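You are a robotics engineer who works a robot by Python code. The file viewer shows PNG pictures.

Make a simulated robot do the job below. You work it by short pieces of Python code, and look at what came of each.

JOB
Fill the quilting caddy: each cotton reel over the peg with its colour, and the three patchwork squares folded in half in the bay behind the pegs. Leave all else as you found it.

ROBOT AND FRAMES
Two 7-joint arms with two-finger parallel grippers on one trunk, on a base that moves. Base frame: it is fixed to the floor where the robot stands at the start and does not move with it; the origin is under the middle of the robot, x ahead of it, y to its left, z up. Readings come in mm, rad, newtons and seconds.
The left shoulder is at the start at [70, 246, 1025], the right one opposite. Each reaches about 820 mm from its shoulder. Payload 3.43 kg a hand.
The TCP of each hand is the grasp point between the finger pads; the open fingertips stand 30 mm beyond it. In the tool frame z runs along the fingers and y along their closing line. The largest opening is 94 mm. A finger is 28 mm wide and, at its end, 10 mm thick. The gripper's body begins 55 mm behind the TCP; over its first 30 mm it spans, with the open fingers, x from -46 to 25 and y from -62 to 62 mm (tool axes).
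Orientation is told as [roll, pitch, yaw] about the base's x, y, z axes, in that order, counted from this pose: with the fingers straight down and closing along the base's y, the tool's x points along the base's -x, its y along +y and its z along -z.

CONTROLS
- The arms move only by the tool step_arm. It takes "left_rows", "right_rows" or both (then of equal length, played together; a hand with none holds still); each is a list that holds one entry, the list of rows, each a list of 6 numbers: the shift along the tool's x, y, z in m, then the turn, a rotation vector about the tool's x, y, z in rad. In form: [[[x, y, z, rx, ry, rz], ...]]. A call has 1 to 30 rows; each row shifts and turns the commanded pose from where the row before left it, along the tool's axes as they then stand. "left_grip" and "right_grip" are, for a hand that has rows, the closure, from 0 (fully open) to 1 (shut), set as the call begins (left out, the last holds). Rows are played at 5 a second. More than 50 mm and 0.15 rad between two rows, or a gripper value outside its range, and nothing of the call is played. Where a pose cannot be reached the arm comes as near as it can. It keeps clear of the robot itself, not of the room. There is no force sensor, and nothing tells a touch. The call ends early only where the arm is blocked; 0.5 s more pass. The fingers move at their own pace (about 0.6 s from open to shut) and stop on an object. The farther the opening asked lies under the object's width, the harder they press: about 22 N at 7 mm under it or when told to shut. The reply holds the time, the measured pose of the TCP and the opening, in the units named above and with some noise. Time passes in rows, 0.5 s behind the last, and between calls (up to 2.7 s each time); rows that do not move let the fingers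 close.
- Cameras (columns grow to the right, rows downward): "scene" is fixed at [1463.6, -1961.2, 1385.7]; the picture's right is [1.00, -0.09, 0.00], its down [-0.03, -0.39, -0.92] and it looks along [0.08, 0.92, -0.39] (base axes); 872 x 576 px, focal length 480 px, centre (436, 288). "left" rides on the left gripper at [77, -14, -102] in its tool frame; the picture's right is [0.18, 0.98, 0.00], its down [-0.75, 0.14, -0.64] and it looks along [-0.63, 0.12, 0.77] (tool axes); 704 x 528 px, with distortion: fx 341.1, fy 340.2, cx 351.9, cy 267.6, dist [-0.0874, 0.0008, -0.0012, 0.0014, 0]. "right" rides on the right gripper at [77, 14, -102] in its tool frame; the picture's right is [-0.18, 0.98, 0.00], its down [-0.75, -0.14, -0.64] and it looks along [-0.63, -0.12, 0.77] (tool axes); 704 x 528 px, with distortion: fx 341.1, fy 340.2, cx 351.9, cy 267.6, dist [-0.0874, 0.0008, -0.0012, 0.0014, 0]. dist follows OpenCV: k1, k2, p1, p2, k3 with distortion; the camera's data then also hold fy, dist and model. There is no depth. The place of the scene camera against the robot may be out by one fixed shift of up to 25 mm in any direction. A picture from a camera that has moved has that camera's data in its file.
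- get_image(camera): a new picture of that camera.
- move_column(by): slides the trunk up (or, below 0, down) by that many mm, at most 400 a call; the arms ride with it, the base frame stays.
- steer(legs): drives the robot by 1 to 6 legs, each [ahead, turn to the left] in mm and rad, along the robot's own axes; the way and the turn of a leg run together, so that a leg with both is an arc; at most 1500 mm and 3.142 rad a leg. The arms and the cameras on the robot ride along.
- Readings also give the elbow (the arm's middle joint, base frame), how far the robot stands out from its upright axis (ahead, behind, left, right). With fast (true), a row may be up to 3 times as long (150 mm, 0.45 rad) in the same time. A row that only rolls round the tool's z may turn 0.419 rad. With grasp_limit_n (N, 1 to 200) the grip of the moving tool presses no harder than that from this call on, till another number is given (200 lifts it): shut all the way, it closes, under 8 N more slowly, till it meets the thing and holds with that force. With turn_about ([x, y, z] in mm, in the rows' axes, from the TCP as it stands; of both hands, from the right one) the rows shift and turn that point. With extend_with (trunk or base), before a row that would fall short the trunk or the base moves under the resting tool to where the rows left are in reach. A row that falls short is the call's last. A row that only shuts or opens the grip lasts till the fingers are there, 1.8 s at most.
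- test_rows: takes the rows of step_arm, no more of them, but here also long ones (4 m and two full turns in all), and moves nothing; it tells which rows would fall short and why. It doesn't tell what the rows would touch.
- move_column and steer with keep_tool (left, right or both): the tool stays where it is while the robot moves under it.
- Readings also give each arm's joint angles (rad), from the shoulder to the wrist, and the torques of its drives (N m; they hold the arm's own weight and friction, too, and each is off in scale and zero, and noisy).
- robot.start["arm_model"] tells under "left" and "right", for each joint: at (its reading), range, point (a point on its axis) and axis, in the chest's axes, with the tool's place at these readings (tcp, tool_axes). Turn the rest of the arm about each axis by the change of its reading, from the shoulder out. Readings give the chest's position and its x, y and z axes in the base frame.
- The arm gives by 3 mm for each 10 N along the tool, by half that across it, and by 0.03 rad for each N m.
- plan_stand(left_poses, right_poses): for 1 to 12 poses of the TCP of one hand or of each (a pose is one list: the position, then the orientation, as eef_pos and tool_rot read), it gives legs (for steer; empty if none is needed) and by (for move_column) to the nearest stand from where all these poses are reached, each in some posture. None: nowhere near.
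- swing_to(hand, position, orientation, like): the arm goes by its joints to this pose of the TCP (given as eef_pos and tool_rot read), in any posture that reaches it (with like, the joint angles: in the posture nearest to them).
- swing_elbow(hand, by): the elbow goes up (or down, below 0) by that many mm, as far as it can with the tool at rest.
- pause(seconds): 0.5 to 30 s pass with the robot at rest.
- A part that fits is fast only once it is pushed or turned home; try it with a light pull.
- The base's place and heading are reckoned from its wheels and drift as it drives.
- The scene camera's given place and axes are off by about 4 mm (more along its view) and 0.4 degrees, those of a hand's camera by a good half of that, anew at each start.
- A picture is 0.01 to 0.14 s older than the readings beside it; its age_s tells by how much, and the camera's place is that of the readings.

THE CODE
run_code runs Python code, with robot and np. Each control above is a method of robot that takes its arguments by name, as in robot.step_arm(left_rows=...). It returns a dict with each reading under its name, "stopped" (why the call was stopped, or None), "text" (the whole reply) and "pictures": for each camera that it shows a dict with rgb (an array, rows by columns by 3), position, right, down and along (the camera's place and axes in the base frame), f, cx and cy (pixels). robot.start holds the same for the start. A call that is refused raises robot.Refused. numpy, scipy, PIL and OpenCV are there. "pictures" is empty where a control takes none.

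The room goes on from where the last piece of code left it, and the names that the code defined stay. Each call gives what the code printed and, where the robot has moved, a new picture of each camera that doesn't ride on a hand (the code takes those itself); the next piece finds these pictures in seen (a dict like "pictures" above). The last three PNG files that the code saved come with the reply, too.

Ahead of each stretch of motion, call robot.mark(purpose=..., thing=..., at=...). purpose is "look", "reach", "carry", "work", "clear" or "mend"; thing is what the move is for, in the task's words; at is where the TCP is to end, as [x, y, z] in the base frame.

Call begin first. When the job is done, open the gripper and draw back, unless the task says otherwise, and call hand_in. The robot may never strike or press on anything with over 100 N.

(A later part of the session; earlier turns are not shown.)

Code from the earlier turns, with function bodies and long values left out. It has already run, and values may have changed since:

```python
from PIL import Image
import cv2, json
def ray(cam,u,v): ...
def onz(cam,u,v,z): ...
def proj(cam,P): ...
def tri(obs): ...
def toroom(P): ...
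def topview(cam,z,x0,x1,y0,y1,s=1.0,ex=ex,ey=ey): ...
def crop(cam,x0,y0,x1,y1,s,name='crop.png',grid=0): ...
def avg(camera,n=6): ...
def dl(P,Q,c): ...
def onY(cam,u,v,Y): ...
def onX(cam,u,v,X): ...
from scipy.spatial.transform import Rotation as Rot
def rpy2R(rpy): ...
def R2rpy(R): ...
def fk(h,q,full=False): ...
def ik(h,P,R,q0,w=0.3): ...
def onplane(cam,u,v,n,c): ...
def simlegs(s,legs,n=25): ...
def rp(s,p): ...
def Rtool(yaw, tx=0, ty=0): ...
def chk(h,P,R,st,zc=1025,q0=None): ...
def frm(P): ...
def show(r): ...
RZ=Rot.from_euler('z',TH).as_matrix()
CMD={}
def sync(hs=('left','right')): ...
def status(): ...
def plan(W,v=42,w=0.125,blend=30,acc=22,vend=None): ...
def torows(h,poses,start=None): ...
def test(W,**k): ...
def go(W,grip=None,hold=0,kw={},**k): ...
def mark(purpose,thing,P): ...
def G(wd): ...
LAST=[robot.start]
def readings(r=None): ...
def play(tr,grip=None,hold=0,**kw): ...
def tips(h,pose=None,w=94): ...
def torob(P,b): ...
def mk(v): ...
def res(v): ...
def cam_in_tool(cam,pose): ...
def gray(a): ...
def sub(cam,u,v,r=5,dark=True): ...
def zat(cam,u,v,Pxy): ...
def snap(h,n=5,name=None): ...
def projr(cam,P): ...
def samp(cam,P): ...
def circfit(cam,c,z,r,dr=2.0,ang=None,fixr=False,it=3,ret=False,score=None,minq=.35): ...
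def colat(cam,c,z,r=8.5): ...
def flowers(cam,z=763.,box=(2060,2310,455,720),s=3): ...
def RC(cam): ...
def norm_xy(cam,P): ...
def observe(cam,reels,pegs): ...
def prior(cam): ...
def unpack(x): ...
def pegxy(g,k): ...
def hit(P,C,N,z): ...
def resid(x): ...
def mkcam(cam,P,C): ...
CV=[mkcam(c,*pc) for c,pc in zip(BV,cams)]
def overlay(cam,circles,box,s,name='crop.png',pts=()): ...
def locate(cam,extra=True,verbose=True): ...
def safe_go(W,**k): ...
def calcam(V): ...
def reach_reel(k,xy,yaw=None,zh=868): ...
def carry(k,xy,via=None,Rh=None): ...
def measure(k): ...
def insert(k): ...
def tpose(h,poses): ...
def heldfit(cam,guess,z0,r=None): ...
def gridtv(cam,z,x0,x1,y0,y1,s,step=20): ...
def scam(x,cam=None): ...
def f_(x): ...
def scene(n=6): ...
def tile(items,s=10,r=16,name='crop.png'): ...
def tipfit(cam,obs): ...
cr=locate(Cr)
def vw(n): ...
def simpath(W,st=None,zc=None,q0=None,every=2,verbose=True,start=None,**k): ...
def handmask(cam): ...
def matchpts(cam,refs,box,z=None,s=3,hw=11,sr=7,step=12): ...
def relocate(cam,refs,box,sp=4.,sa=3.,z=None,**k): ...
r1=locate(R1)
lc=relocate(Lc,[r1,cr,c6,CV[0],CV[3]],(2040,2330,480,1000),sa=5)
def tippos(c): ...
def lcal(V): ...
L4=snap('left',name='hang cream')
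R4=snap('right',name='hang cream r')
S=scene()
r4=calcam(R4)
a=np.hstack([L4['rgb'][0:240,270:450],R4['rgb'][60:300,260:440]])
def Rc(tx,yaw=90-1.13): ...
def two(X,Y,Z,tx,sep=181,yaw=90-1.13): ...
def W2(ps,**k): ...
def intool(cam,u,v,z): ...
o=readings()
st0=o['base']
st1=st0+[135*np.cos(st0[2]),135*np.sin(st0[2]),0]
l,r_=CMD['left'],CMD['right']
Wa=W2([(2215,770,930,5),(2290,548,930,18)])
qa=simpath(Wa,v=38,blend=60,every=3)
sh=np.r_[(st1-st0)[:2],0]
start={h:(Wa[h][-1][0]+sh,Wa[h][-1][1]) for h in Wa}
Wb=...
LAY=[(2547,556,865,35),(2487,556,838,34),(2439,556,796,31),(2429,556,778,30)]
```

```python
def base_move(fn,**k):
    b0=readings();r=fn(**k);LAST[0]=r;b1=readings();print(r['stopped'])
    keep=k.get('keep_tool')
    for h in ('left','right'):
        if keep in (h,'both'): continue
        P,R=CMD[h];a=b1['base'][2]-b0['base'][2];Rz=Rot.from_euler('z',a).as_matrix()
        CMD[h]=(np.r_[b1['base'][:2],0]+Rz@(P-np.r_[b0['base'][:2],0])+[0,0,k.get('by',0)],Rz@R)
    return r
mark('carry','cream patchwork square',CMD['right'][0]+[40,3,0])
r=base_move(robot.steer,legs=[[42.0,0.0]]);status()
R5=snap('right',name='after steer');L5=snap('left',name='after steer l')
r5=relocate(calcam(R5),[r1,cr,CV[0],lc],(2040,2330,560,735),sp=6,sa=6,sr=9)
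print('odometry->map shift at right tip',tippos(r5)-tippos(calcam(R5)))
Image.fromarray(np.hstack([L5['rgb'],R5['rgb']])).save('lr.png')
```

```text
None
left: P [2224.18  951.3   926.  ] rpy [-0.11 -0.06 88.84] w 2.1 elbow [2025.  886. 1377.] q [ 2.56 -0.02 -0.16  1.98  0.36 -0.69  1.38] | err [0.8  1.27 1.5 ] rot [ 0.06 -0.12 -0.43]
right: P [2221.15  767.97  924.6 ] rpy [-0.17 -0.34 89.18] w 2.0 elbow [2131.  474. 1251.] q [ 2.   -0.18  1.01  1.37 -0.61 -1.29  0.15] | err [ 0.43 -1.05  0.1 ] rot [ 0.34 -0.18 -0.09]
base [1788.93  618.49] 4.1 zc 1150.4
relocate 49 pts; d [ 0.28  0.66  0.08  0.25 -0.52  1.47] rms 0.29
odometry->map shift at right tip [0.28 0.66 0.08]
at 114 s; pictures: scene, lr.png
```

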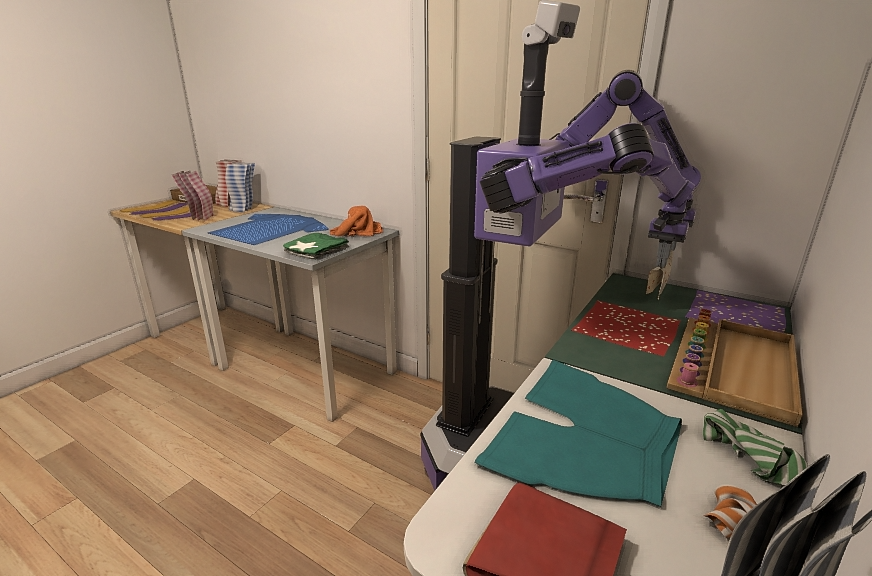

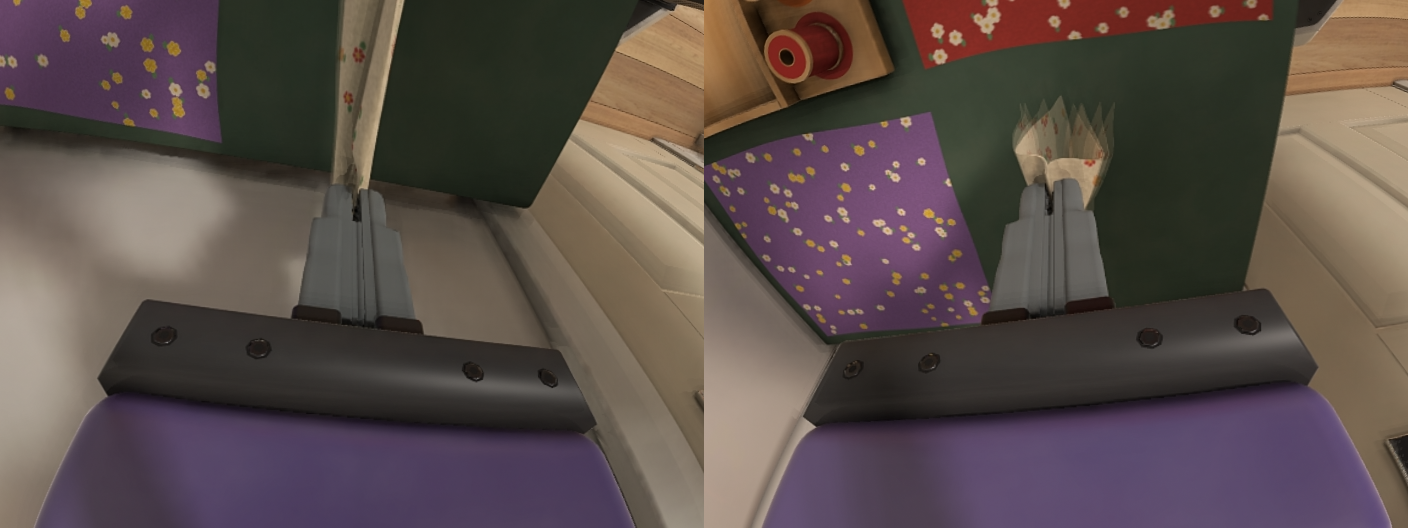

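```python
Wa=W2([(2265,730,940,8),(2410,585,942,24),(2528,556,884,38)])
qa=simpath(Wa,v=[36,38,26],blend=[60,60],every=4,acc=7)
mark('carry','cream patchwork square',two(2429,556,778,30)[1][0])
safe_go(Wa,v=[36,38,26],blend=[60,60],acc=7);status()
def look(n=1,box=(660,220,830,430),s=6,tag=''):
    L=snap('left',n,name='L'+tag);R=snap('right',n,name='R'+tag);S=scene(n)
    Image.fromarray(np.hstack([L['rgb'],R['rgb']])).save('lr.png');crop(S,*box,s,'crop.png',10);return lcal(L),calcam(R),S
l6,r6,S6=look(tag='over bay')
```

```text
left [2226.  942.  927.] [ 2.57 -0.03 -0.15  1.99  0.37 -0.68  1.4 ] 0.0 [2022.  878. 1378.]
left [2255.  850.  960.] [ 2.66 -0.19  0.03  1.98  0.45 -0.67  1.56] 0.0 [2001.  824. 1389.]
left [2340.  738.  971.] [ 2.56 -0.38  0.17  1.68  0.42 -0.62  1.82] 0.0 [2020.  769. 1357.]
left [2427.  670.  954.] [ 2.26 -0.38  0.25  1.28 -0.12 -0.57  2.3 ] 0.0 [2071.  771. 1299.]
left [2497.  650.  916.] [ 1.92 -0.38  0.24  0.87 -0.49 -0.57  2.51] 0.0 [2108.  774. 1216.]
left [2510.  647.  909.] [ 1.84 -0.38  0.24  0.76 -0.54 -0.59  2.53] 0.0 [2113.  774. 1194.]
left 19 rows; elbow Y range 769.0 878.0 max err 0 end q [ 1.84 -0.38  0.24  0.76 -0.54 -0.59  2.53]
right [2223.  761.  927.] [ 2.01 -0.16  1.01  1.4  -0.61 -1.29  0.16] 0.0 [2132.  468. 1256.]
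right [2252.  669.  960.] [ 2.17  0.11  0.95  1.69 -0.74 -1.21  0.13] 0.0 [2126.  389. 1300.]
right [2337.  557.  971.] [ 2.22  0.38  0.81  1.77 -1.02 -1.1  -0.01] 0.0 [2114.  308. 1302.]
right [2424.  489.  954.] [ 2.13  0.47  0.73  1.62 -1.29 -0.94 -0.13] 0.0 [2122.  281. 1274.]
right [2494.  469.  916.] [ 1.96  0.41  0.7   1.38 -1.53 -0.74 -0.13] 0.0 [2144.  300. 1234.]
right [2507.  466.  909.] [ 1.92  0.39  0.7   1.32 -1.57 -0.71 -0.13] 0.0 [2148.  304. 1225.]
right 19 rows; elbow Y range 281.0 468.0 max err 0 end q [ 1.92  0.39  0.7   1.32 -1.57 -0.71 -0.13]
STOPPED stopped in row 1 (left hand): the arm was blocked; the commanded pose is now the measured one
time: 115.8
left_eef_pos: [2347.1, -583.3, 925.0]
left_tool_rot: [0.0, -0.003, 0.903]
left_gripper_width: 2.1
left_joint angles: [2.58, 0.237, -0.024, 1.979, -0.148, -0.707, 1.791]
left_joint torques: [15.69, -3.56, 0.35, -5.76, -0.16, 0.09, 0.22]
left_elbow: [2176.7, -452.1, 1371.5]
right_eef_pos: [2236.7, -726.8, 923.7]
right_tool_rot: [-0.001, -0.005, 0.909]
right_gripper_width: 2.0
right_joint angles: [1.995, -0.183, 1.012, 1.368, -0.607, -1.292, 0.154]
right_joint torques: [14.07, 3.7, 3.88, -3.98, -0.04, -0.25, -0.04]
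right_elbow: [1985.5, -906.8, 1251.3]
left joints allow a turn about the tool's z of: [5.76, -1.92]
right joints allow a turn about the tool's z of: [1.222, -3.665]
trunk travel left (down, up): [-730.0, 110.0]
robot x, y, heading: [1799.9, -585.8, -0.576]
stands out: [510.0, 272.0, 372.0, 310.0]
chest position: [1800.8, -584.0, 1149.7]
chest axes: [[0.8381, -0.5456, -0.0003], [0.5456, 0.8381, 0.0001], [0.0002, -0.0002, 1.0]]
stopped in row 1 (left hand): the arm was blocked; the commanded pose is now the measured one
Traceback (most recent call last):
  File "code66", line 5, in <module>
    safe_go(Wa,v=[36,38,26],blend=[60,60],acc=7);status()
    ~~~~~~~^^^^^^^^^^^^^^^^^^^^^^^^^^^^^^^^^^^^^
  File "code38", line 8, in safe_go
    return go(W,**k)
  File "code9", line 70, in go
    def go(W,grip=None,hold=0,kw={},**k): return play(plan(W,**k),grip,hold,**kw)
                                                 ~~~~^^^^^^^^^^^^^^^^^^^^^^^^^^^^
  File "code11", line 21, in play
    print('STOPPED',r['stopped']);print(r['text']);raise RuntimeError('stopped')
                                                   ^^^^^^^^^^^^^^^^^^^^^^^^^^^^^
RuntimeError: stopped
at 116 s; pictures: scene
```

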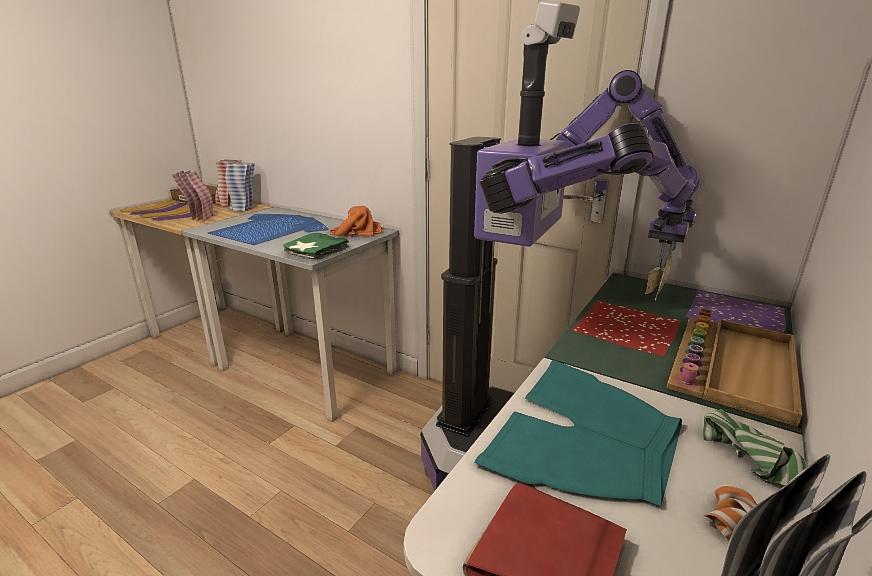

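```python
o=sync();status()
l6,r6,S6=look(3,box=(540,50,740,330),s=4,tag='blocked')
print('sep',np.linalg.norm(CMD['left'][0]-CMD['right'][0]))
Wa=W2([(2255,700,938,6)])
simpath(Wa,v=32,every=2,acc=7);test(Wa,v=32,acc=7)
```

```text
left: P [2223.86  950.56  925.  ] rpy [ 0.   -0.17 88.84] w 2.1 elbow [2009.  952. 1372.] q [ 2.58  0.24 -0.02  1.98 -0.15 -0.71  1.79] | err [0. 0. 0.] rot [0. 0. 0.]
right: P [2222.37  769.51  923.7 ] rpy [-0.06 -0.29 89.18] w 2.0 elbow [2131.  474. 1251.] q [ 2.   -0.18  1.01  1.37 -0.61 -1.29  0.15] | err [0. 0. 0.] rot [0. 0. 0.]
base [1788.93  618.49] 4.1 zc 1149.7
Traceback (most recent call last):
  File "code67", line 3, in <module>
    l6,r6,S6=look(3,box=(540,50,740,330),s=4,tag='blocked')
             ^^^^
NameError: name 'look' is not defined
at 116 s; pictures: none, as the robot has not moved
```

```python
def look(n=1,box=(660,220,830,430),s=6,tag=''):
    L=snap('left',n,name='L'+tag);R=snap('right',n,name='R'+tag);S=scene(n)
    Image.fromarray(np.hstack([L['rgb'],R['rgb']])).save('lr.png');crop(S,*box,s,'crop.png',10);return lcal(L),calcam(R),S
l6,r6,S6=look(1,box=(540,50,740,330),s=4,tag='blocked')
print('sep',np.linalg.norm(CMD['left'][0]-CMD['right'][0]))
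Wa=W2([(2255,700,938,6)])
simpath(Wa,v=32,every=2,acc=7);test(Wa,v=32,acc=7)
```

```text
sep 181.05827791073247
left [2225.  942.  927.] [ 2.59  0.22 -0.01  1.99 -0.14 -0.71  1.8 ] 0.0 [2009.  946. 1375.]
left [2232.  908.  937.] [ 2.61  0.16  0.05  2.   -0.11 -0.69  1.86] 0.0 [2008.  926. 1381.]
left [2241.  856.  951.] [ 2.63  0.07  0.15  2.   -0.06 -0.69  1.95] 0.0 [2006.  896. 1388.]
left [2249.  817.  962.] [ 2.65 -0.    0.23  1.98 -0.02 -0.7   2.02] 0.0 [2004.  873. 1391.]
left [2253.  795.  968.] [ 2.66 -0.04  0.27  1.96  0.   -0.71  2.06] 0.0 [2002.  860. 1392.]
left [2253.  791.  970.] [ 2.66 -0.05  0.28  1.95  0.01 -0.71  2.07] 0.0 [2002.  857. 1392.]
left 10 rows; elbow Y range 857.0 946.0 max err 0 end q [ 2.66 -0.05  0.28  1.95  0.01 -0.71  2.07]
right [2224.  761.  926.] [ 2.01 -0.16  1.01  1.4  -0.62 -1.28  0.15] 0.0 [2132.  468. 1255.]
right [2230.  727.  936.] [ 2.07 -0.06  0.99  1.53 -0.66 -1.25  0.15] 0.0 [2133.  438. 1272.]
right [2239.  675.  951.] [ 2.14  0.1   0.96  1.69 -0.71 -1.21  0.14] 0.0 [2129.  392. 1293.]
right [2245.  636.  962.] [ 2.2   0.21  0.93  1.79 -0.76 -1.2   0.11] 0.0 [2122.  358. 1305.]
right [2249.  614.  968.] [ 2.23  0.28  0.91  1.84 -0.78 -1.2   0.1 ] 0.0 [2116.  338. 1310.]
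right [2250.  610.  970.] [ 2.24  0.29  0.9   1.86 -0.78 -1.2   0.09] 0.0 [2114.  334. 1311.]
right 10 rows; elbow Y range 334.0 468.0 max err 0 end q [ 2.24  0.29  0.9   1.86 -0.78 -1.2   0.09]
10 rows; every row is in reach
at 116 s; pictures: scene, lr.png, crop.png
```

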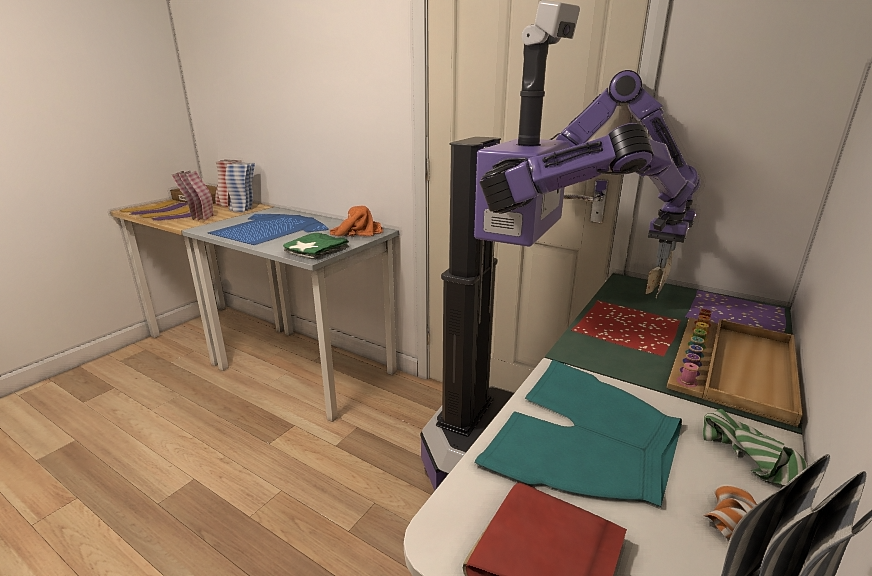

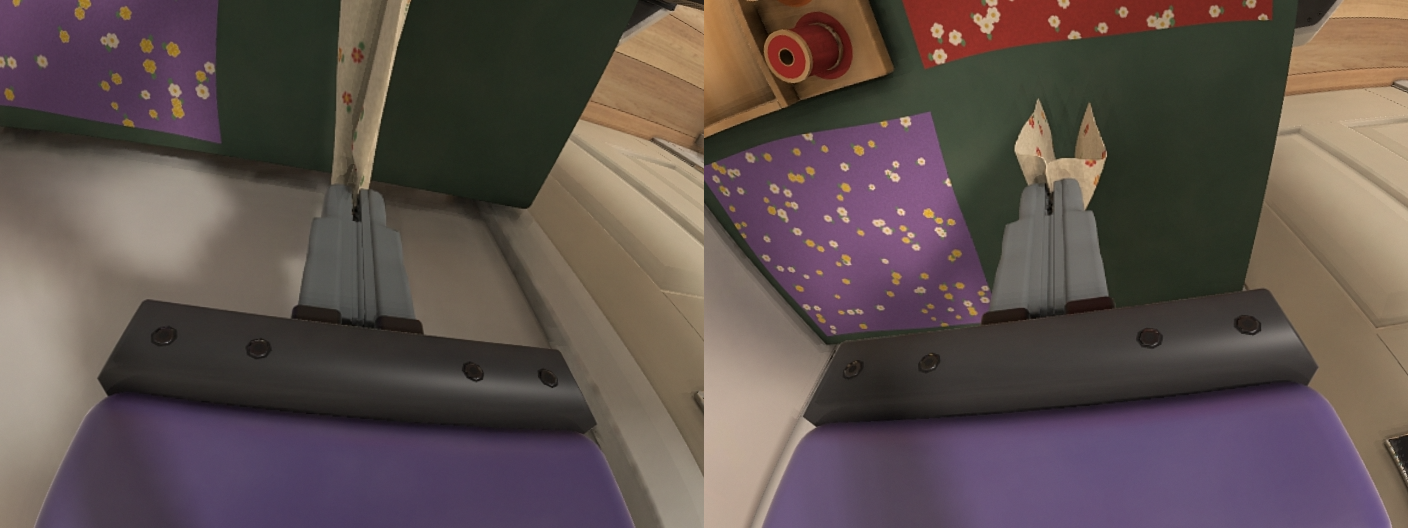

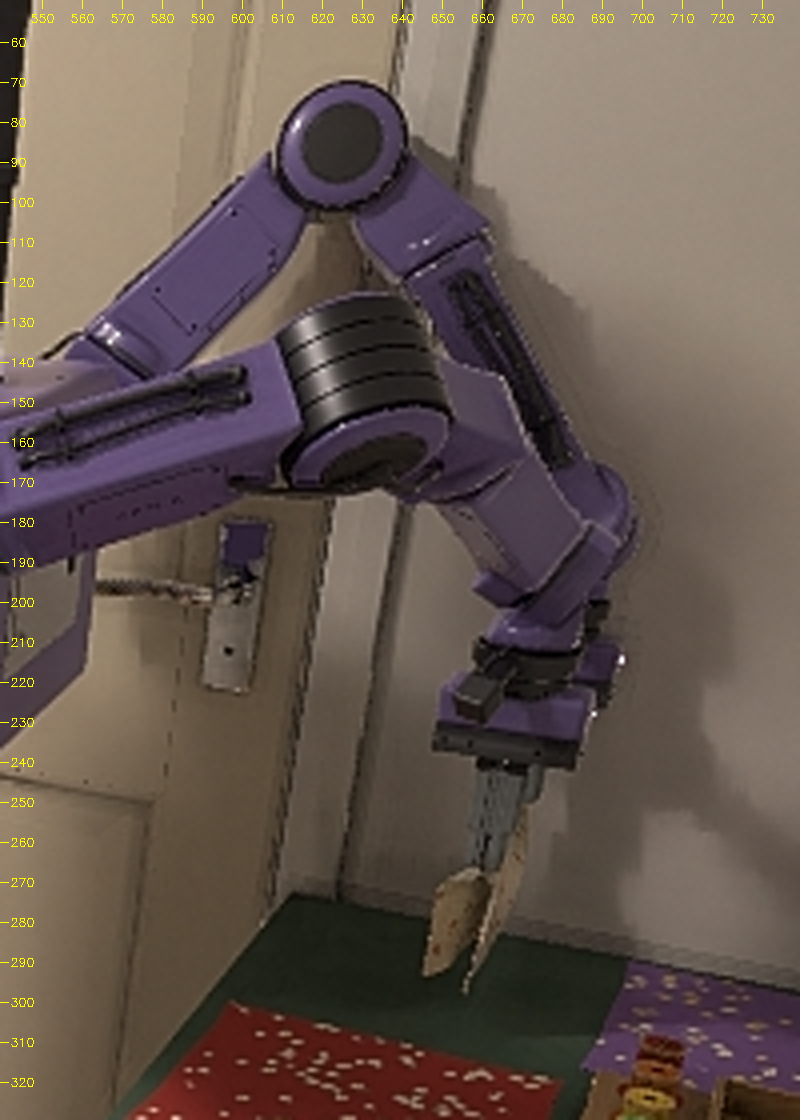

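```python
Wa=W2([(2245,770,932,2),(2275,625,940,6)])
simpath(Wa,v=34,verbose=False,acc=7,blend=60)
mark('mend','cream patchwork square (away from the wall)',Wa['right'][-1][0])
safe_go(Wa,v=34,acc=7,blend=60);status()
Wb=W2([(2410,572,942,22),(2528,556,884,38)])
simpath(Wb,v=[34,26],blend=60,every=4,acc=7);test(Wb,v=[34,26],blend=60,acc=7)
```

```text
left 12 rows; elbow Y range 813.0 946.0 max err 0 end q [ 2.59 -0.2   0.38  1.78  0.09 -0.8   2.2 ]
right 12 rows; elbow Y range 271.0 468.0 max err 0 end q [ 2.27  0.51  0.83  1.93 -0.84 -1.23 -0.02]
left: P [2275.23  714.7   970.  ] rpy [-5.96  0.29 88.95] w 2.1 elbow [2018.  814. 1373.] q [ 2.59 -0.21  0.38  1.77  0.11 -0.8   2.19] | err [ 1.76 -0.84 -1.53] rot [-0.29  0.05  0.08]
right: P [2268.05  534.87  971.5 ] rpy [-5.56  0.06 88.9 ] w 2.0 elbow [2096.  273. 1306.] q [ 2.27  0.51  0.82  1.93 -0.83 -1.23 -0.04] | err [-1.85  0.29 -0.03] rot [-0.05  0.44  0.03]
base [1788.93  618.49] 4.1 zc 1149.6
left [2282.  712.  972.] [ 2.58 -0.22  0.38  1.75  0.1  -0.79  2.19] 0.0 [2017.  808. 1373.]
left [2376.  674.  969.] [ 2.41 -0.36  0.3   1.43  0.06 -0.71  2.22] 0.0 [2049.  774. 1330.]
left [2467.  653.  934.] [ 2.08 -0.38  0.26  1.05 -0.33 -0.59  2.44] 0.0 [2095.  772. 1253.]
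left [2510.  647.  909.] [ 1.84 -0.38  0.24  0.76 -0.54 -0.59  2.53] 0.0 [2112.  774. 1194.]
left 13 rows; elbow Y range 769.0 808.0 max err 0 end q [ 1.84 -0.38  0.24  0.76 -0.54 -0.59  2.53]
right [2279.  531.  972.] [ 2.27  0.51  0.82  1.92 -0.86 -1.22 -0.04] 0.0 [2099.  271. 1304.]
right [2372.  493.  969.] [ 2.2   0.54  0.78  1.74 -1.1  -1.1  -0.15] 0.0 [2107.  264. 1285.]
right [2463.  472.  934.] [ 2.03  0.47  0.74  1.49 -1.42 -0.86 -0.16] 0.0 [2133.  283. 1248.]
right [2507.  466.  909.] [ 1.91  0.41  0.73  1.32 -1.58 -0.73 -0.14] 0.0 [2148.  301. 1221.]
right 13 rows; elbow Y range 264.0 301.0 max err 0 end q [ 1.91  0.41  0.73  1.32 -1.58 -0.73 -0.14]
13 rows; every row is in reach
at 119 s; pictures: scene
```

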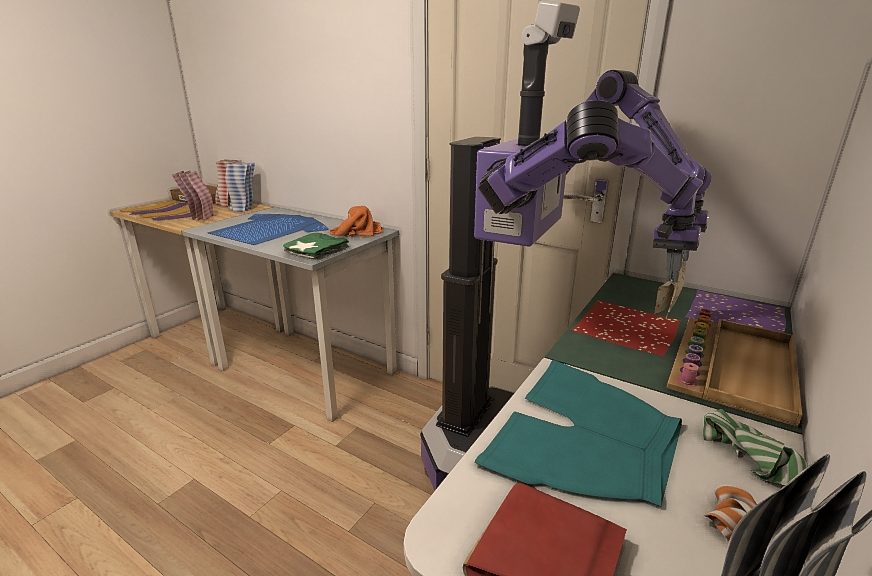

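```python
mark('carry','cream patchwork square',two(2429,556,778,30)[1][0])
safe_go(Wb,v=[34,26],blend=60,acc=7);status()
l6,r6,S6=look(1,tag='over bay')
```

```text
left: P [2511.95  645.73  908.2 ] rpy [-38.1   -0.11  88.95] w 2.1 elbow [2110.  774. 1189.] q [ 1.83 -0.4   0.2   0.74 -0.48 -0.59  2.51] | err [ 1.67 -1.13 -0.78] rot [ 0.11 -0.1   0.08]
right: P [2507.35  465.47  908.8 ] rpy [-37.7   -0.17  89.07] w 1.8 elbow [2146.  300. 1221.] q [ 1.9   0.41  0.73  1.32 -1.57 -0.73 -0.16] | err [ 0.65 -0.43 -0.18] rot [0.18 0.3  0.2 ]
base [1788.93  618.49] 4.1 zc 1150.2
at 123 s; pictures: scene, lr.png, crop.png
```

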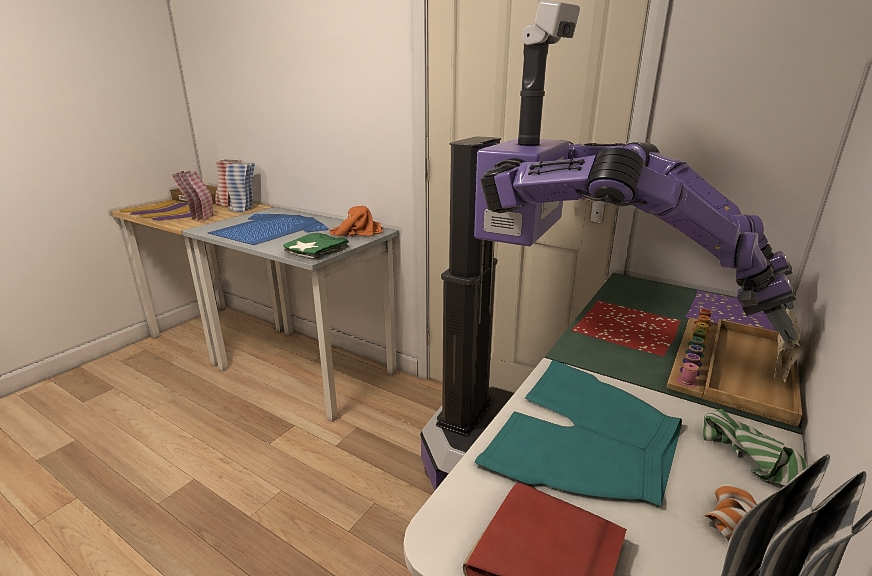

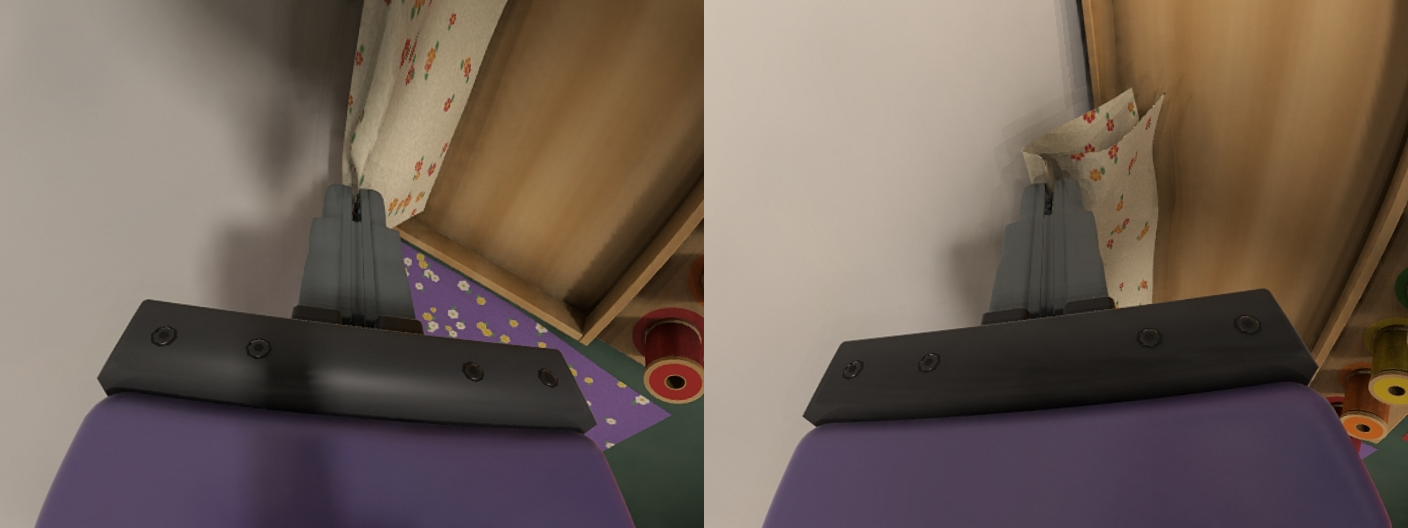

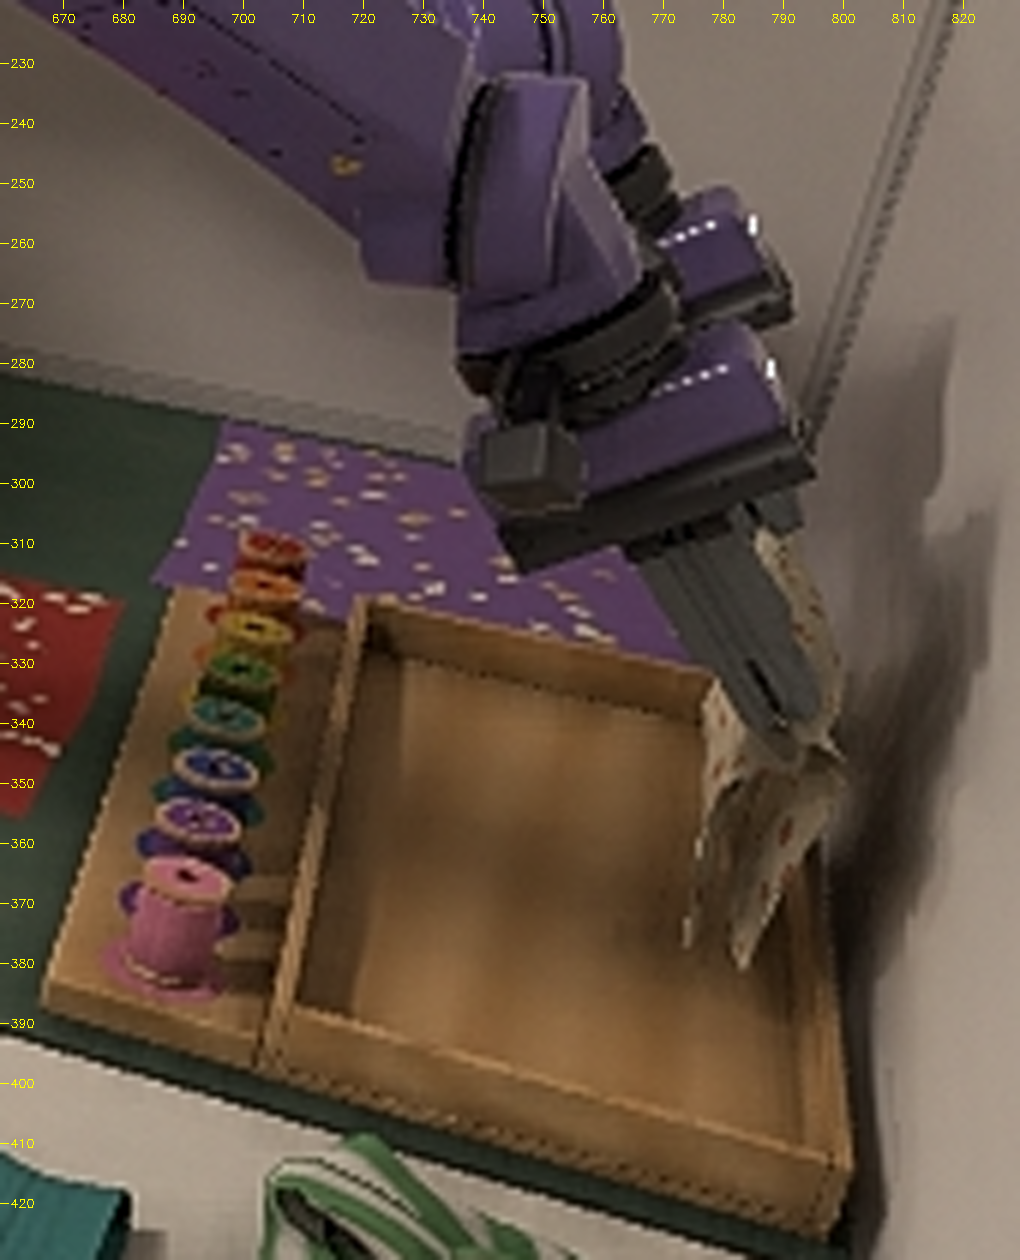

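```python
l6,r6,S6=look(1,box=(740,290,830,400),s=10,tag='over bay')
a=np.hstack([l6['rgb'][0:260,320:520],r6['rgb'][40:300,300:500]]);Image.fromarray(cv2.resize(np.clip(a*1.4,0,255).astype(np.uint8),None,fx=4,fy=4,interpolation=cv2.INTER_CUBIC)).save('c2.png')
for nm,a,b in [('far corner',(r6,428,88),(783,380.5)),('near corner',(r6,460,93),(774,377.5)),('far shoulder',(r6,318,152),(800.3,346)),('near left corner',(l6,424,212),(777,332.5))]:
    P,e=tri([a,(S6,*b)]);print(nm,toroom(P),np.round(e,1).tolist())
print(tippos(r6),tippos(l6))
```

```text
far corner [2532.45  438.05  792.59] [[2.2, -0.6], [0.6, -0.1]]
near corner [2515.01  441.5   791.91] [[-0.1, 0.0], [-0.1, 0.0]]
far shoulder [2541.17  440.32  880.18] [[1.4, -0.8], [0.3, -0.2]]
near left corner [2526.76  670.84  800.79] [[1.1, 0.3], [0.3, -0.0]]
[2526.44  465.18  883.85] [2531.69  645.32  882.56]
at 123 s; pictures: lr.png, crop.png, c2.png
```

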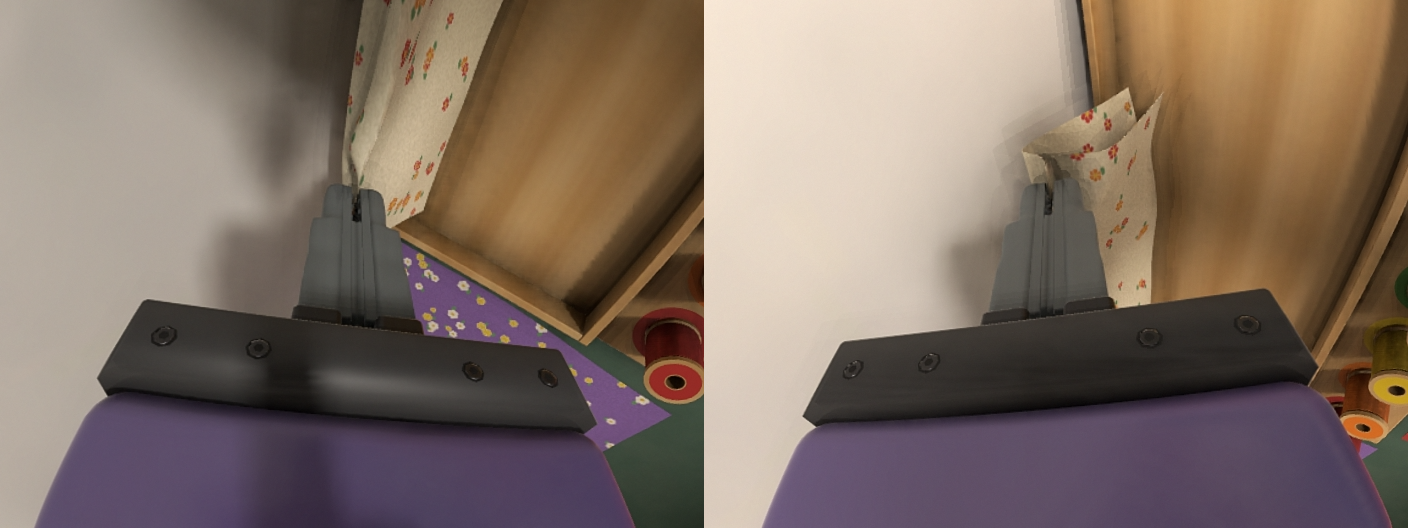

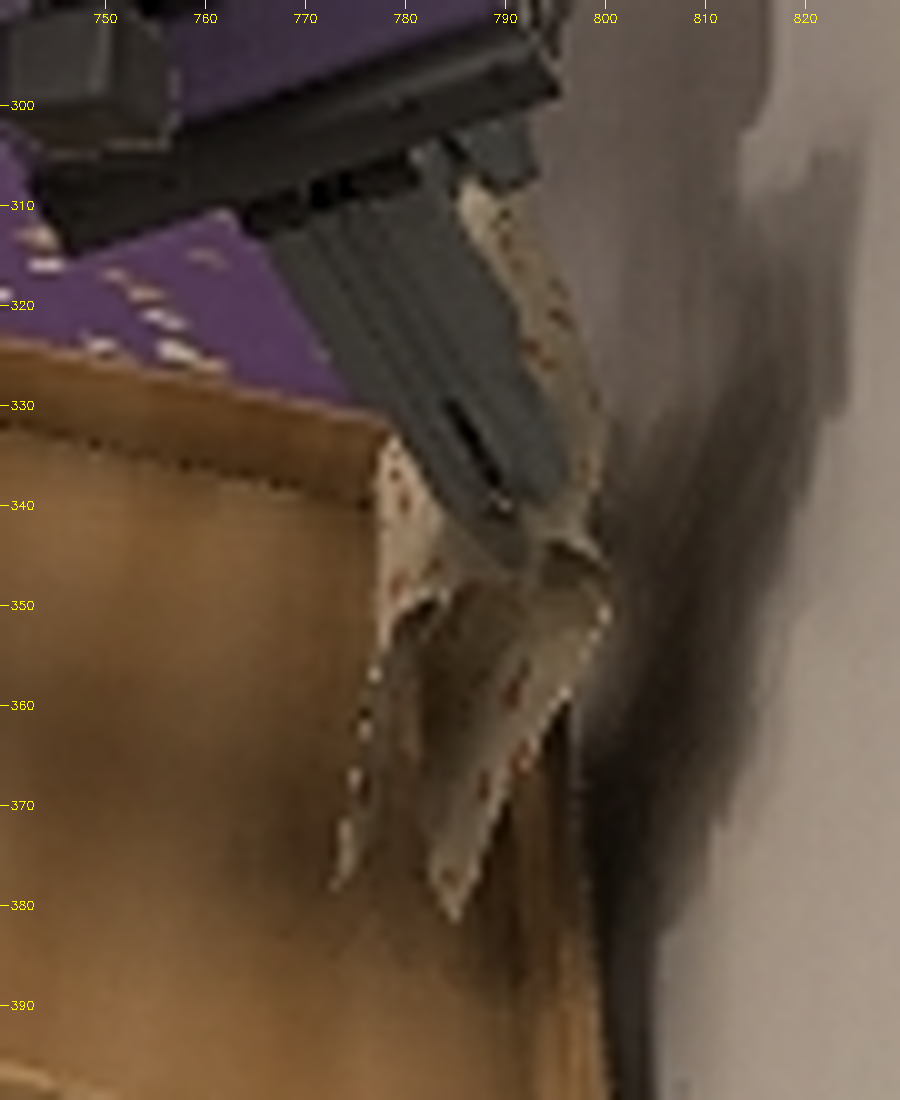

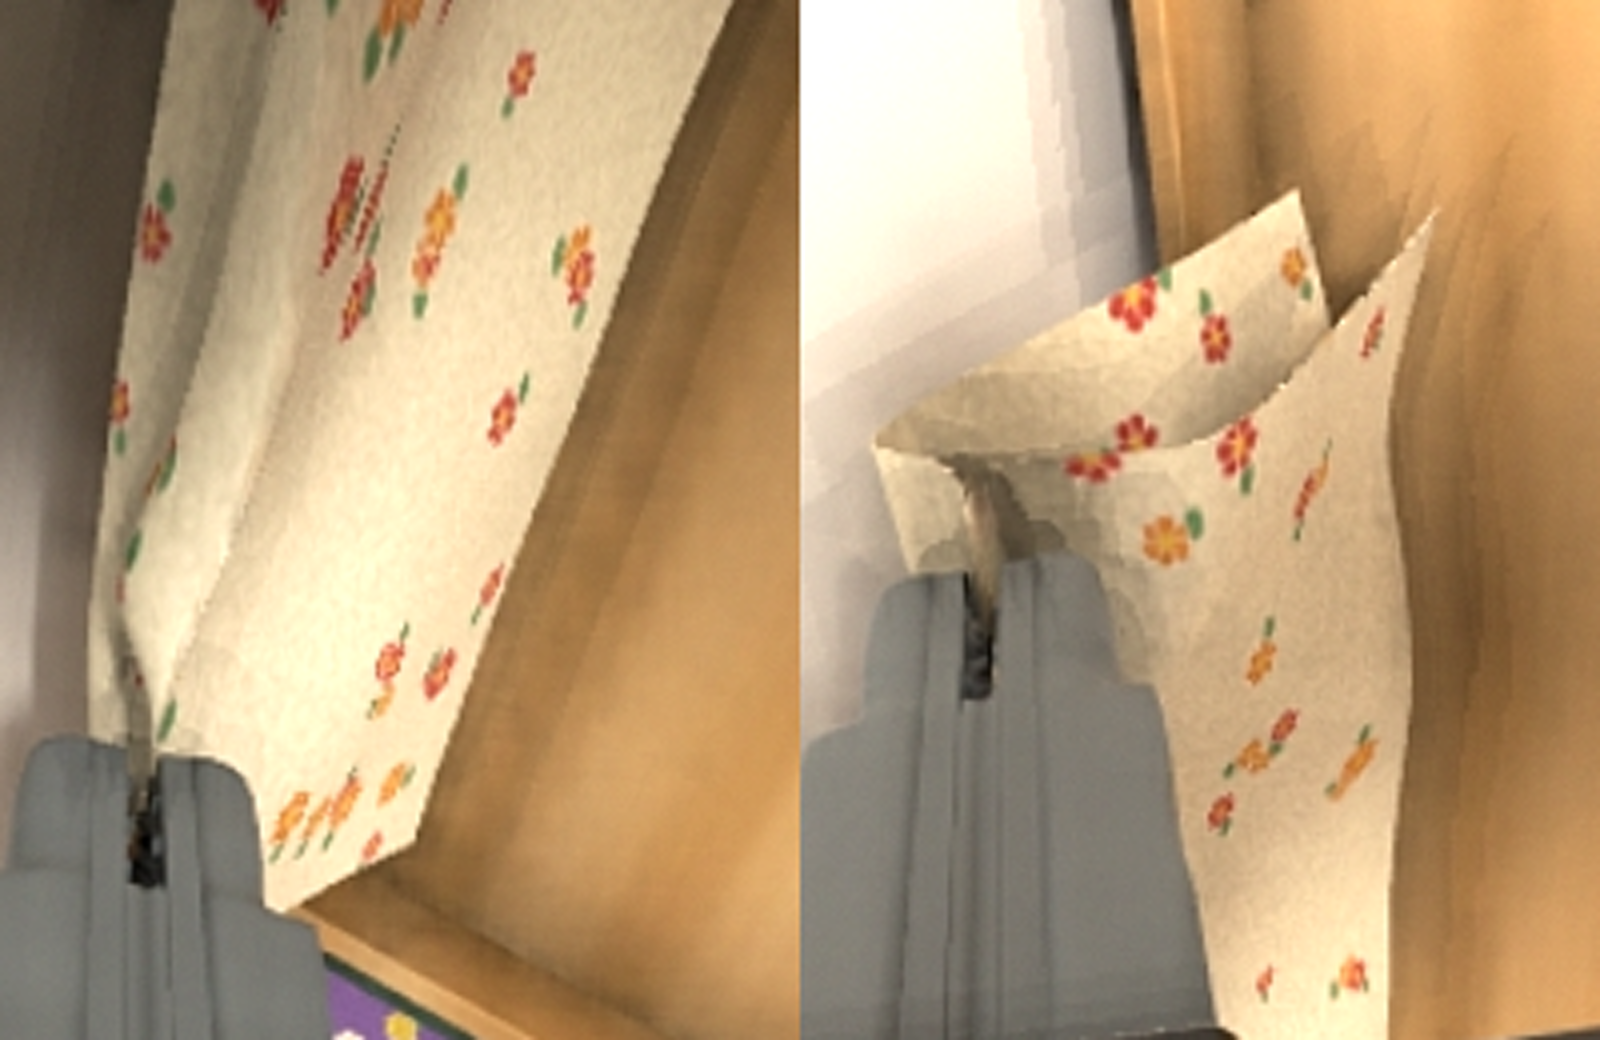

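```python
Wc=W2([(2544,556,866,39),(2528,556,854,38),(2500,556,843,37),(2470,556,826,35)])
simpath(Wc,v=11,blend=[5,12,14],verbose=False,acc=5)
mark('work','cream patchwork square (lay it folded in the bay)',two(2429,556,778,30)[1][0])
safe_go(Wc,v=11,blend=[5,12,14],acc=5);status()
l7,r7,S7=look(1,box=(700,290,830,420),s=9,tag='half laid')
```

```text
left 11 rows; elbow Y range 773.0 774.0 max err 0 end q [ 1.91 -0.38  0.28  1.07 -0.87 -0.44  2.85]
right 11 rows; elbow Y range 288.0 310.0 max err 0 end q [ 1.89  0.45  0.67  1.52 -1.8  -0.72  0.12]
left: P [2454.72  647.46  851.3 ] rpy [-34.84   0.06  88.95] w 2.1 elbow [2117.  808. 1200.] q [ 1.84 -0.25  0.49  1.05 -1.17 -0.59  2.99] | err [ 1.11  0.62 -0.67] rot [-0.05  0.17  0.08]
right: P [2451.13  465.71  853.9 ] rpy [-35.07   0.29  89.07] w 1.8 elbow [2144.  291. 1214.] q [ 1.9   0.45  0.66  1.52 -1.79 -0.72  0.12] | err [ 1.09 -0.17  1.93] rot [-0.29 -0.06  0.2 ]
base [1788.93  618.49] 4.1 zc 1149.7
at 126 s; pictures: scene, lr.png, crop.png
```

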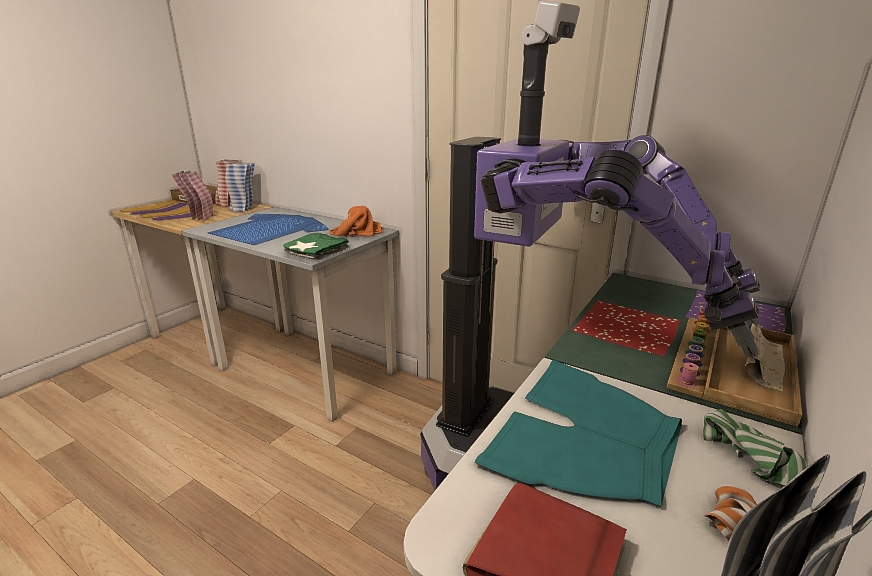

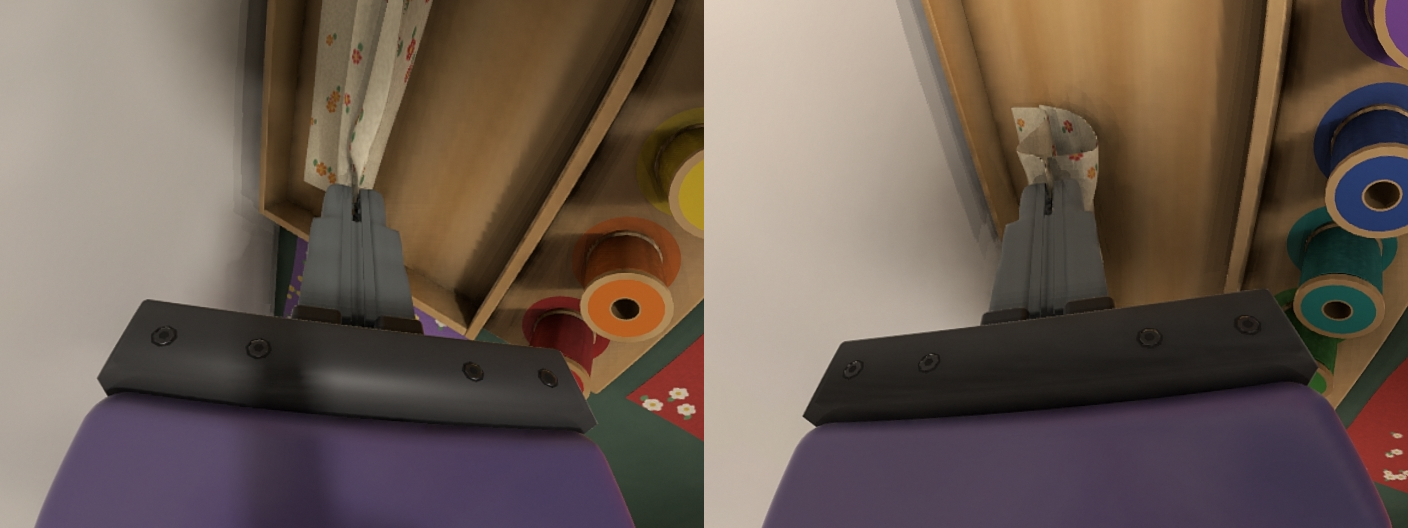

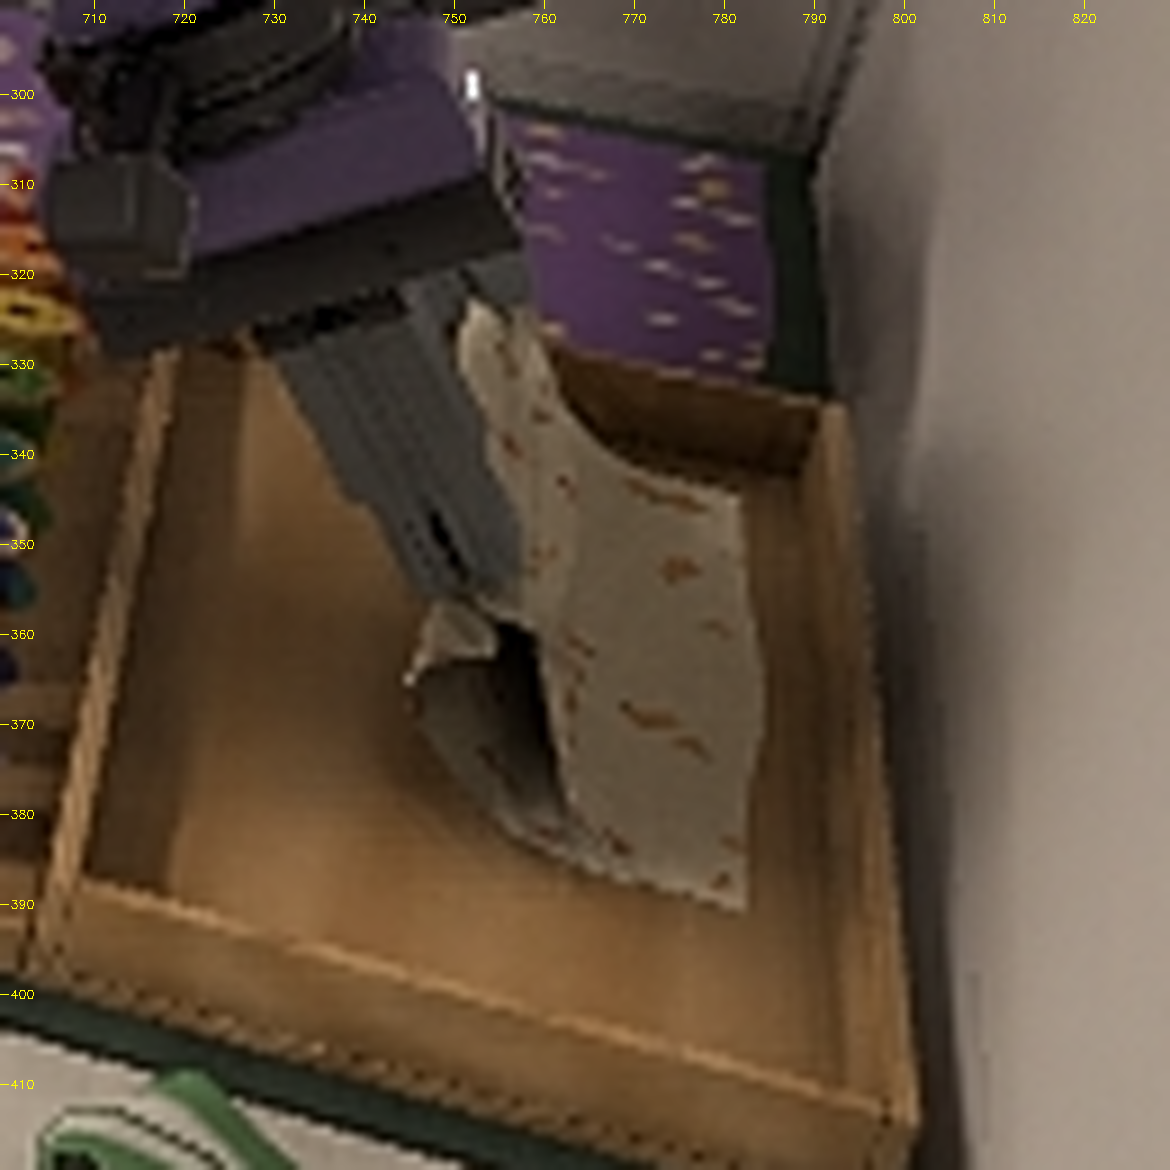

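```python
print('top corner',toroom(onz(r7,307,108,770)),toroom(onz(S7,782.5,390.5,770)),'bottom corner',toroom(onz(r7,336,105,769)),'left top corner',toroom(onz(l7,305,180,770)))
for tf in (30,26):
    Wd=W2([(2447,556,807,tf+2),(2434,556,792,tf+1),(2430,556,779,tf)])
    simpath(Wd,v=8,blend=8,every=3,acc=4);test(Wd,v=8,blend=8,acc=4)
    P,R=Wd['right'][-1]
    print(tf,[(P+R@np.array([0,y,z])).round() for y,z in ((50,-55),(62,-65),(10+8,30),(16+8,12))])
```

```text
top corner [2536.28  436.93  770.  ] [2535.52  433.74  770.  ] bottom corner [2513.84  436.17  769.  ] left top corner [2544.27  675.05  770.  ]
left [2448.  647.  848.] [ 1.87 -0.28  0.44  1.08 -1.12 -0.55  2.98] 0.0 [2118.  798. 1206.]
left [2432.  647.  833.] [ 1.88 -0.29  0.42  1.13 -1.09 -0.53  2.98] 0.0 [2116.  795. 1207.]
left [2419.  647.  816.] [ 1.88 -0.34  0.35  1.16 -1.04 -0.47  2.98] 0.0 [2113.  783. 1206.]
left [2416.  647.  806.] [ 1.86 -0.34  0.35  1.14 -1.03 -0.47  2.97] 0.0 [2115.  783. 1199.]
left 9 rows; elbow Y range 783.0 798.0 max err 0 end q [ 1.86 -0.34  0.35  1.14 -1.03 -0.47  2.97]
right [2445.  466.  848.] [ 1.9   0.45  0.66  1.53 -1.79 -0.72  0.13] 0.0 [2146.  288. 1213.]
right [2428.  466.  833.] [ 1.89  0.45  0.65  1.56 -1.78 -0.73  0.14] 0.0 [2146.  286. 1211.]
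right [2415.  466.  816.] [ 1.86  0.45  0.64  1.58 -1.82 -0.72  0.18] 0.0 [2147.  286. 1204.]
right [2412.  466.  806.] [ 1.84  0.45  0.64  1.57 -1.82 -0.72  0.17] 0.0 [2149.  288. 1199.]
right 9 rows; elbow Y range 286.0 288.0 max err 0 end q [ 1.84  0.45  0.64  1.57 -1.82 -0.72  0.17]
9 rows; every row is in reach
30 [array([2342.,  467.,  829.]), array([2326.,  468.,  832.]), array([2412.,  466.,  771.]), array([2398.,  466.,  784.])]
left [2448.  647.  847.] [ 1.84 -0.23  0.51  1.07 -1.14 -0.61  2.96] 0.0 [2121.  808. 1200.]
left [2431.  647.  831.] [ 1.81 -0.2   0.56  1.07 -1.06 -0.68  2.88] 0.0 [2124.  816. 1192.]
left [2419.  647.  812.] [ 1.78 -0.21  0.55  1.08 -1.07 -0.66  2.9 ] 0.0 [2125.  815. 1185.]
left [2418.  647.  807.] [ 1.77 -0.21  0.55  1.07 -1.07 -0.66  2.9 ] 0.0 [2125.  814. 1181.]
left 8 rows; elbow Y range 808.0 816.0 max err 0 end q [ 1.77 -0.21  0.55  1.07 -1.07 -0.66  2.9 ]
right [2444.  466.  847.] [ 1.89  0.44  0.66  1.52 -1.74 -0.72  0.08] 0.0 [2146.  289. 1213.]
right [2427.  466.  831.] [ 1.87  0.45  0.67  1.52 -1.61 -0.74 -0.02] 0.0 [2147.  288. 1208.]
right [2415.  466.  812.] [ 1.84  0.45  0.66  1.52 -1.63 -0.73  0.  ] 0.0 [2149.  289. 1200.]
right [2414.  466.  807.] [ 1.84  0.44  0.66  1.52 -1.63 -0.73 -0.  ] 0.0 [2149.  290. 1198.]
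right 8 rows; elbow Y range 287.0 290.0 max err 0 end q [ 1.84  0.44  0.66  1.52 -1.63 -0.73 -0.  ]
8 rows; every row is in reach
26 [array([2345.,  467.,  835.]), array([2330.,  467.,  839.]), array([2411.,  466.,  773.]), array([2398.,  466.,  786.])]
at 126 s; pictures: scene
```

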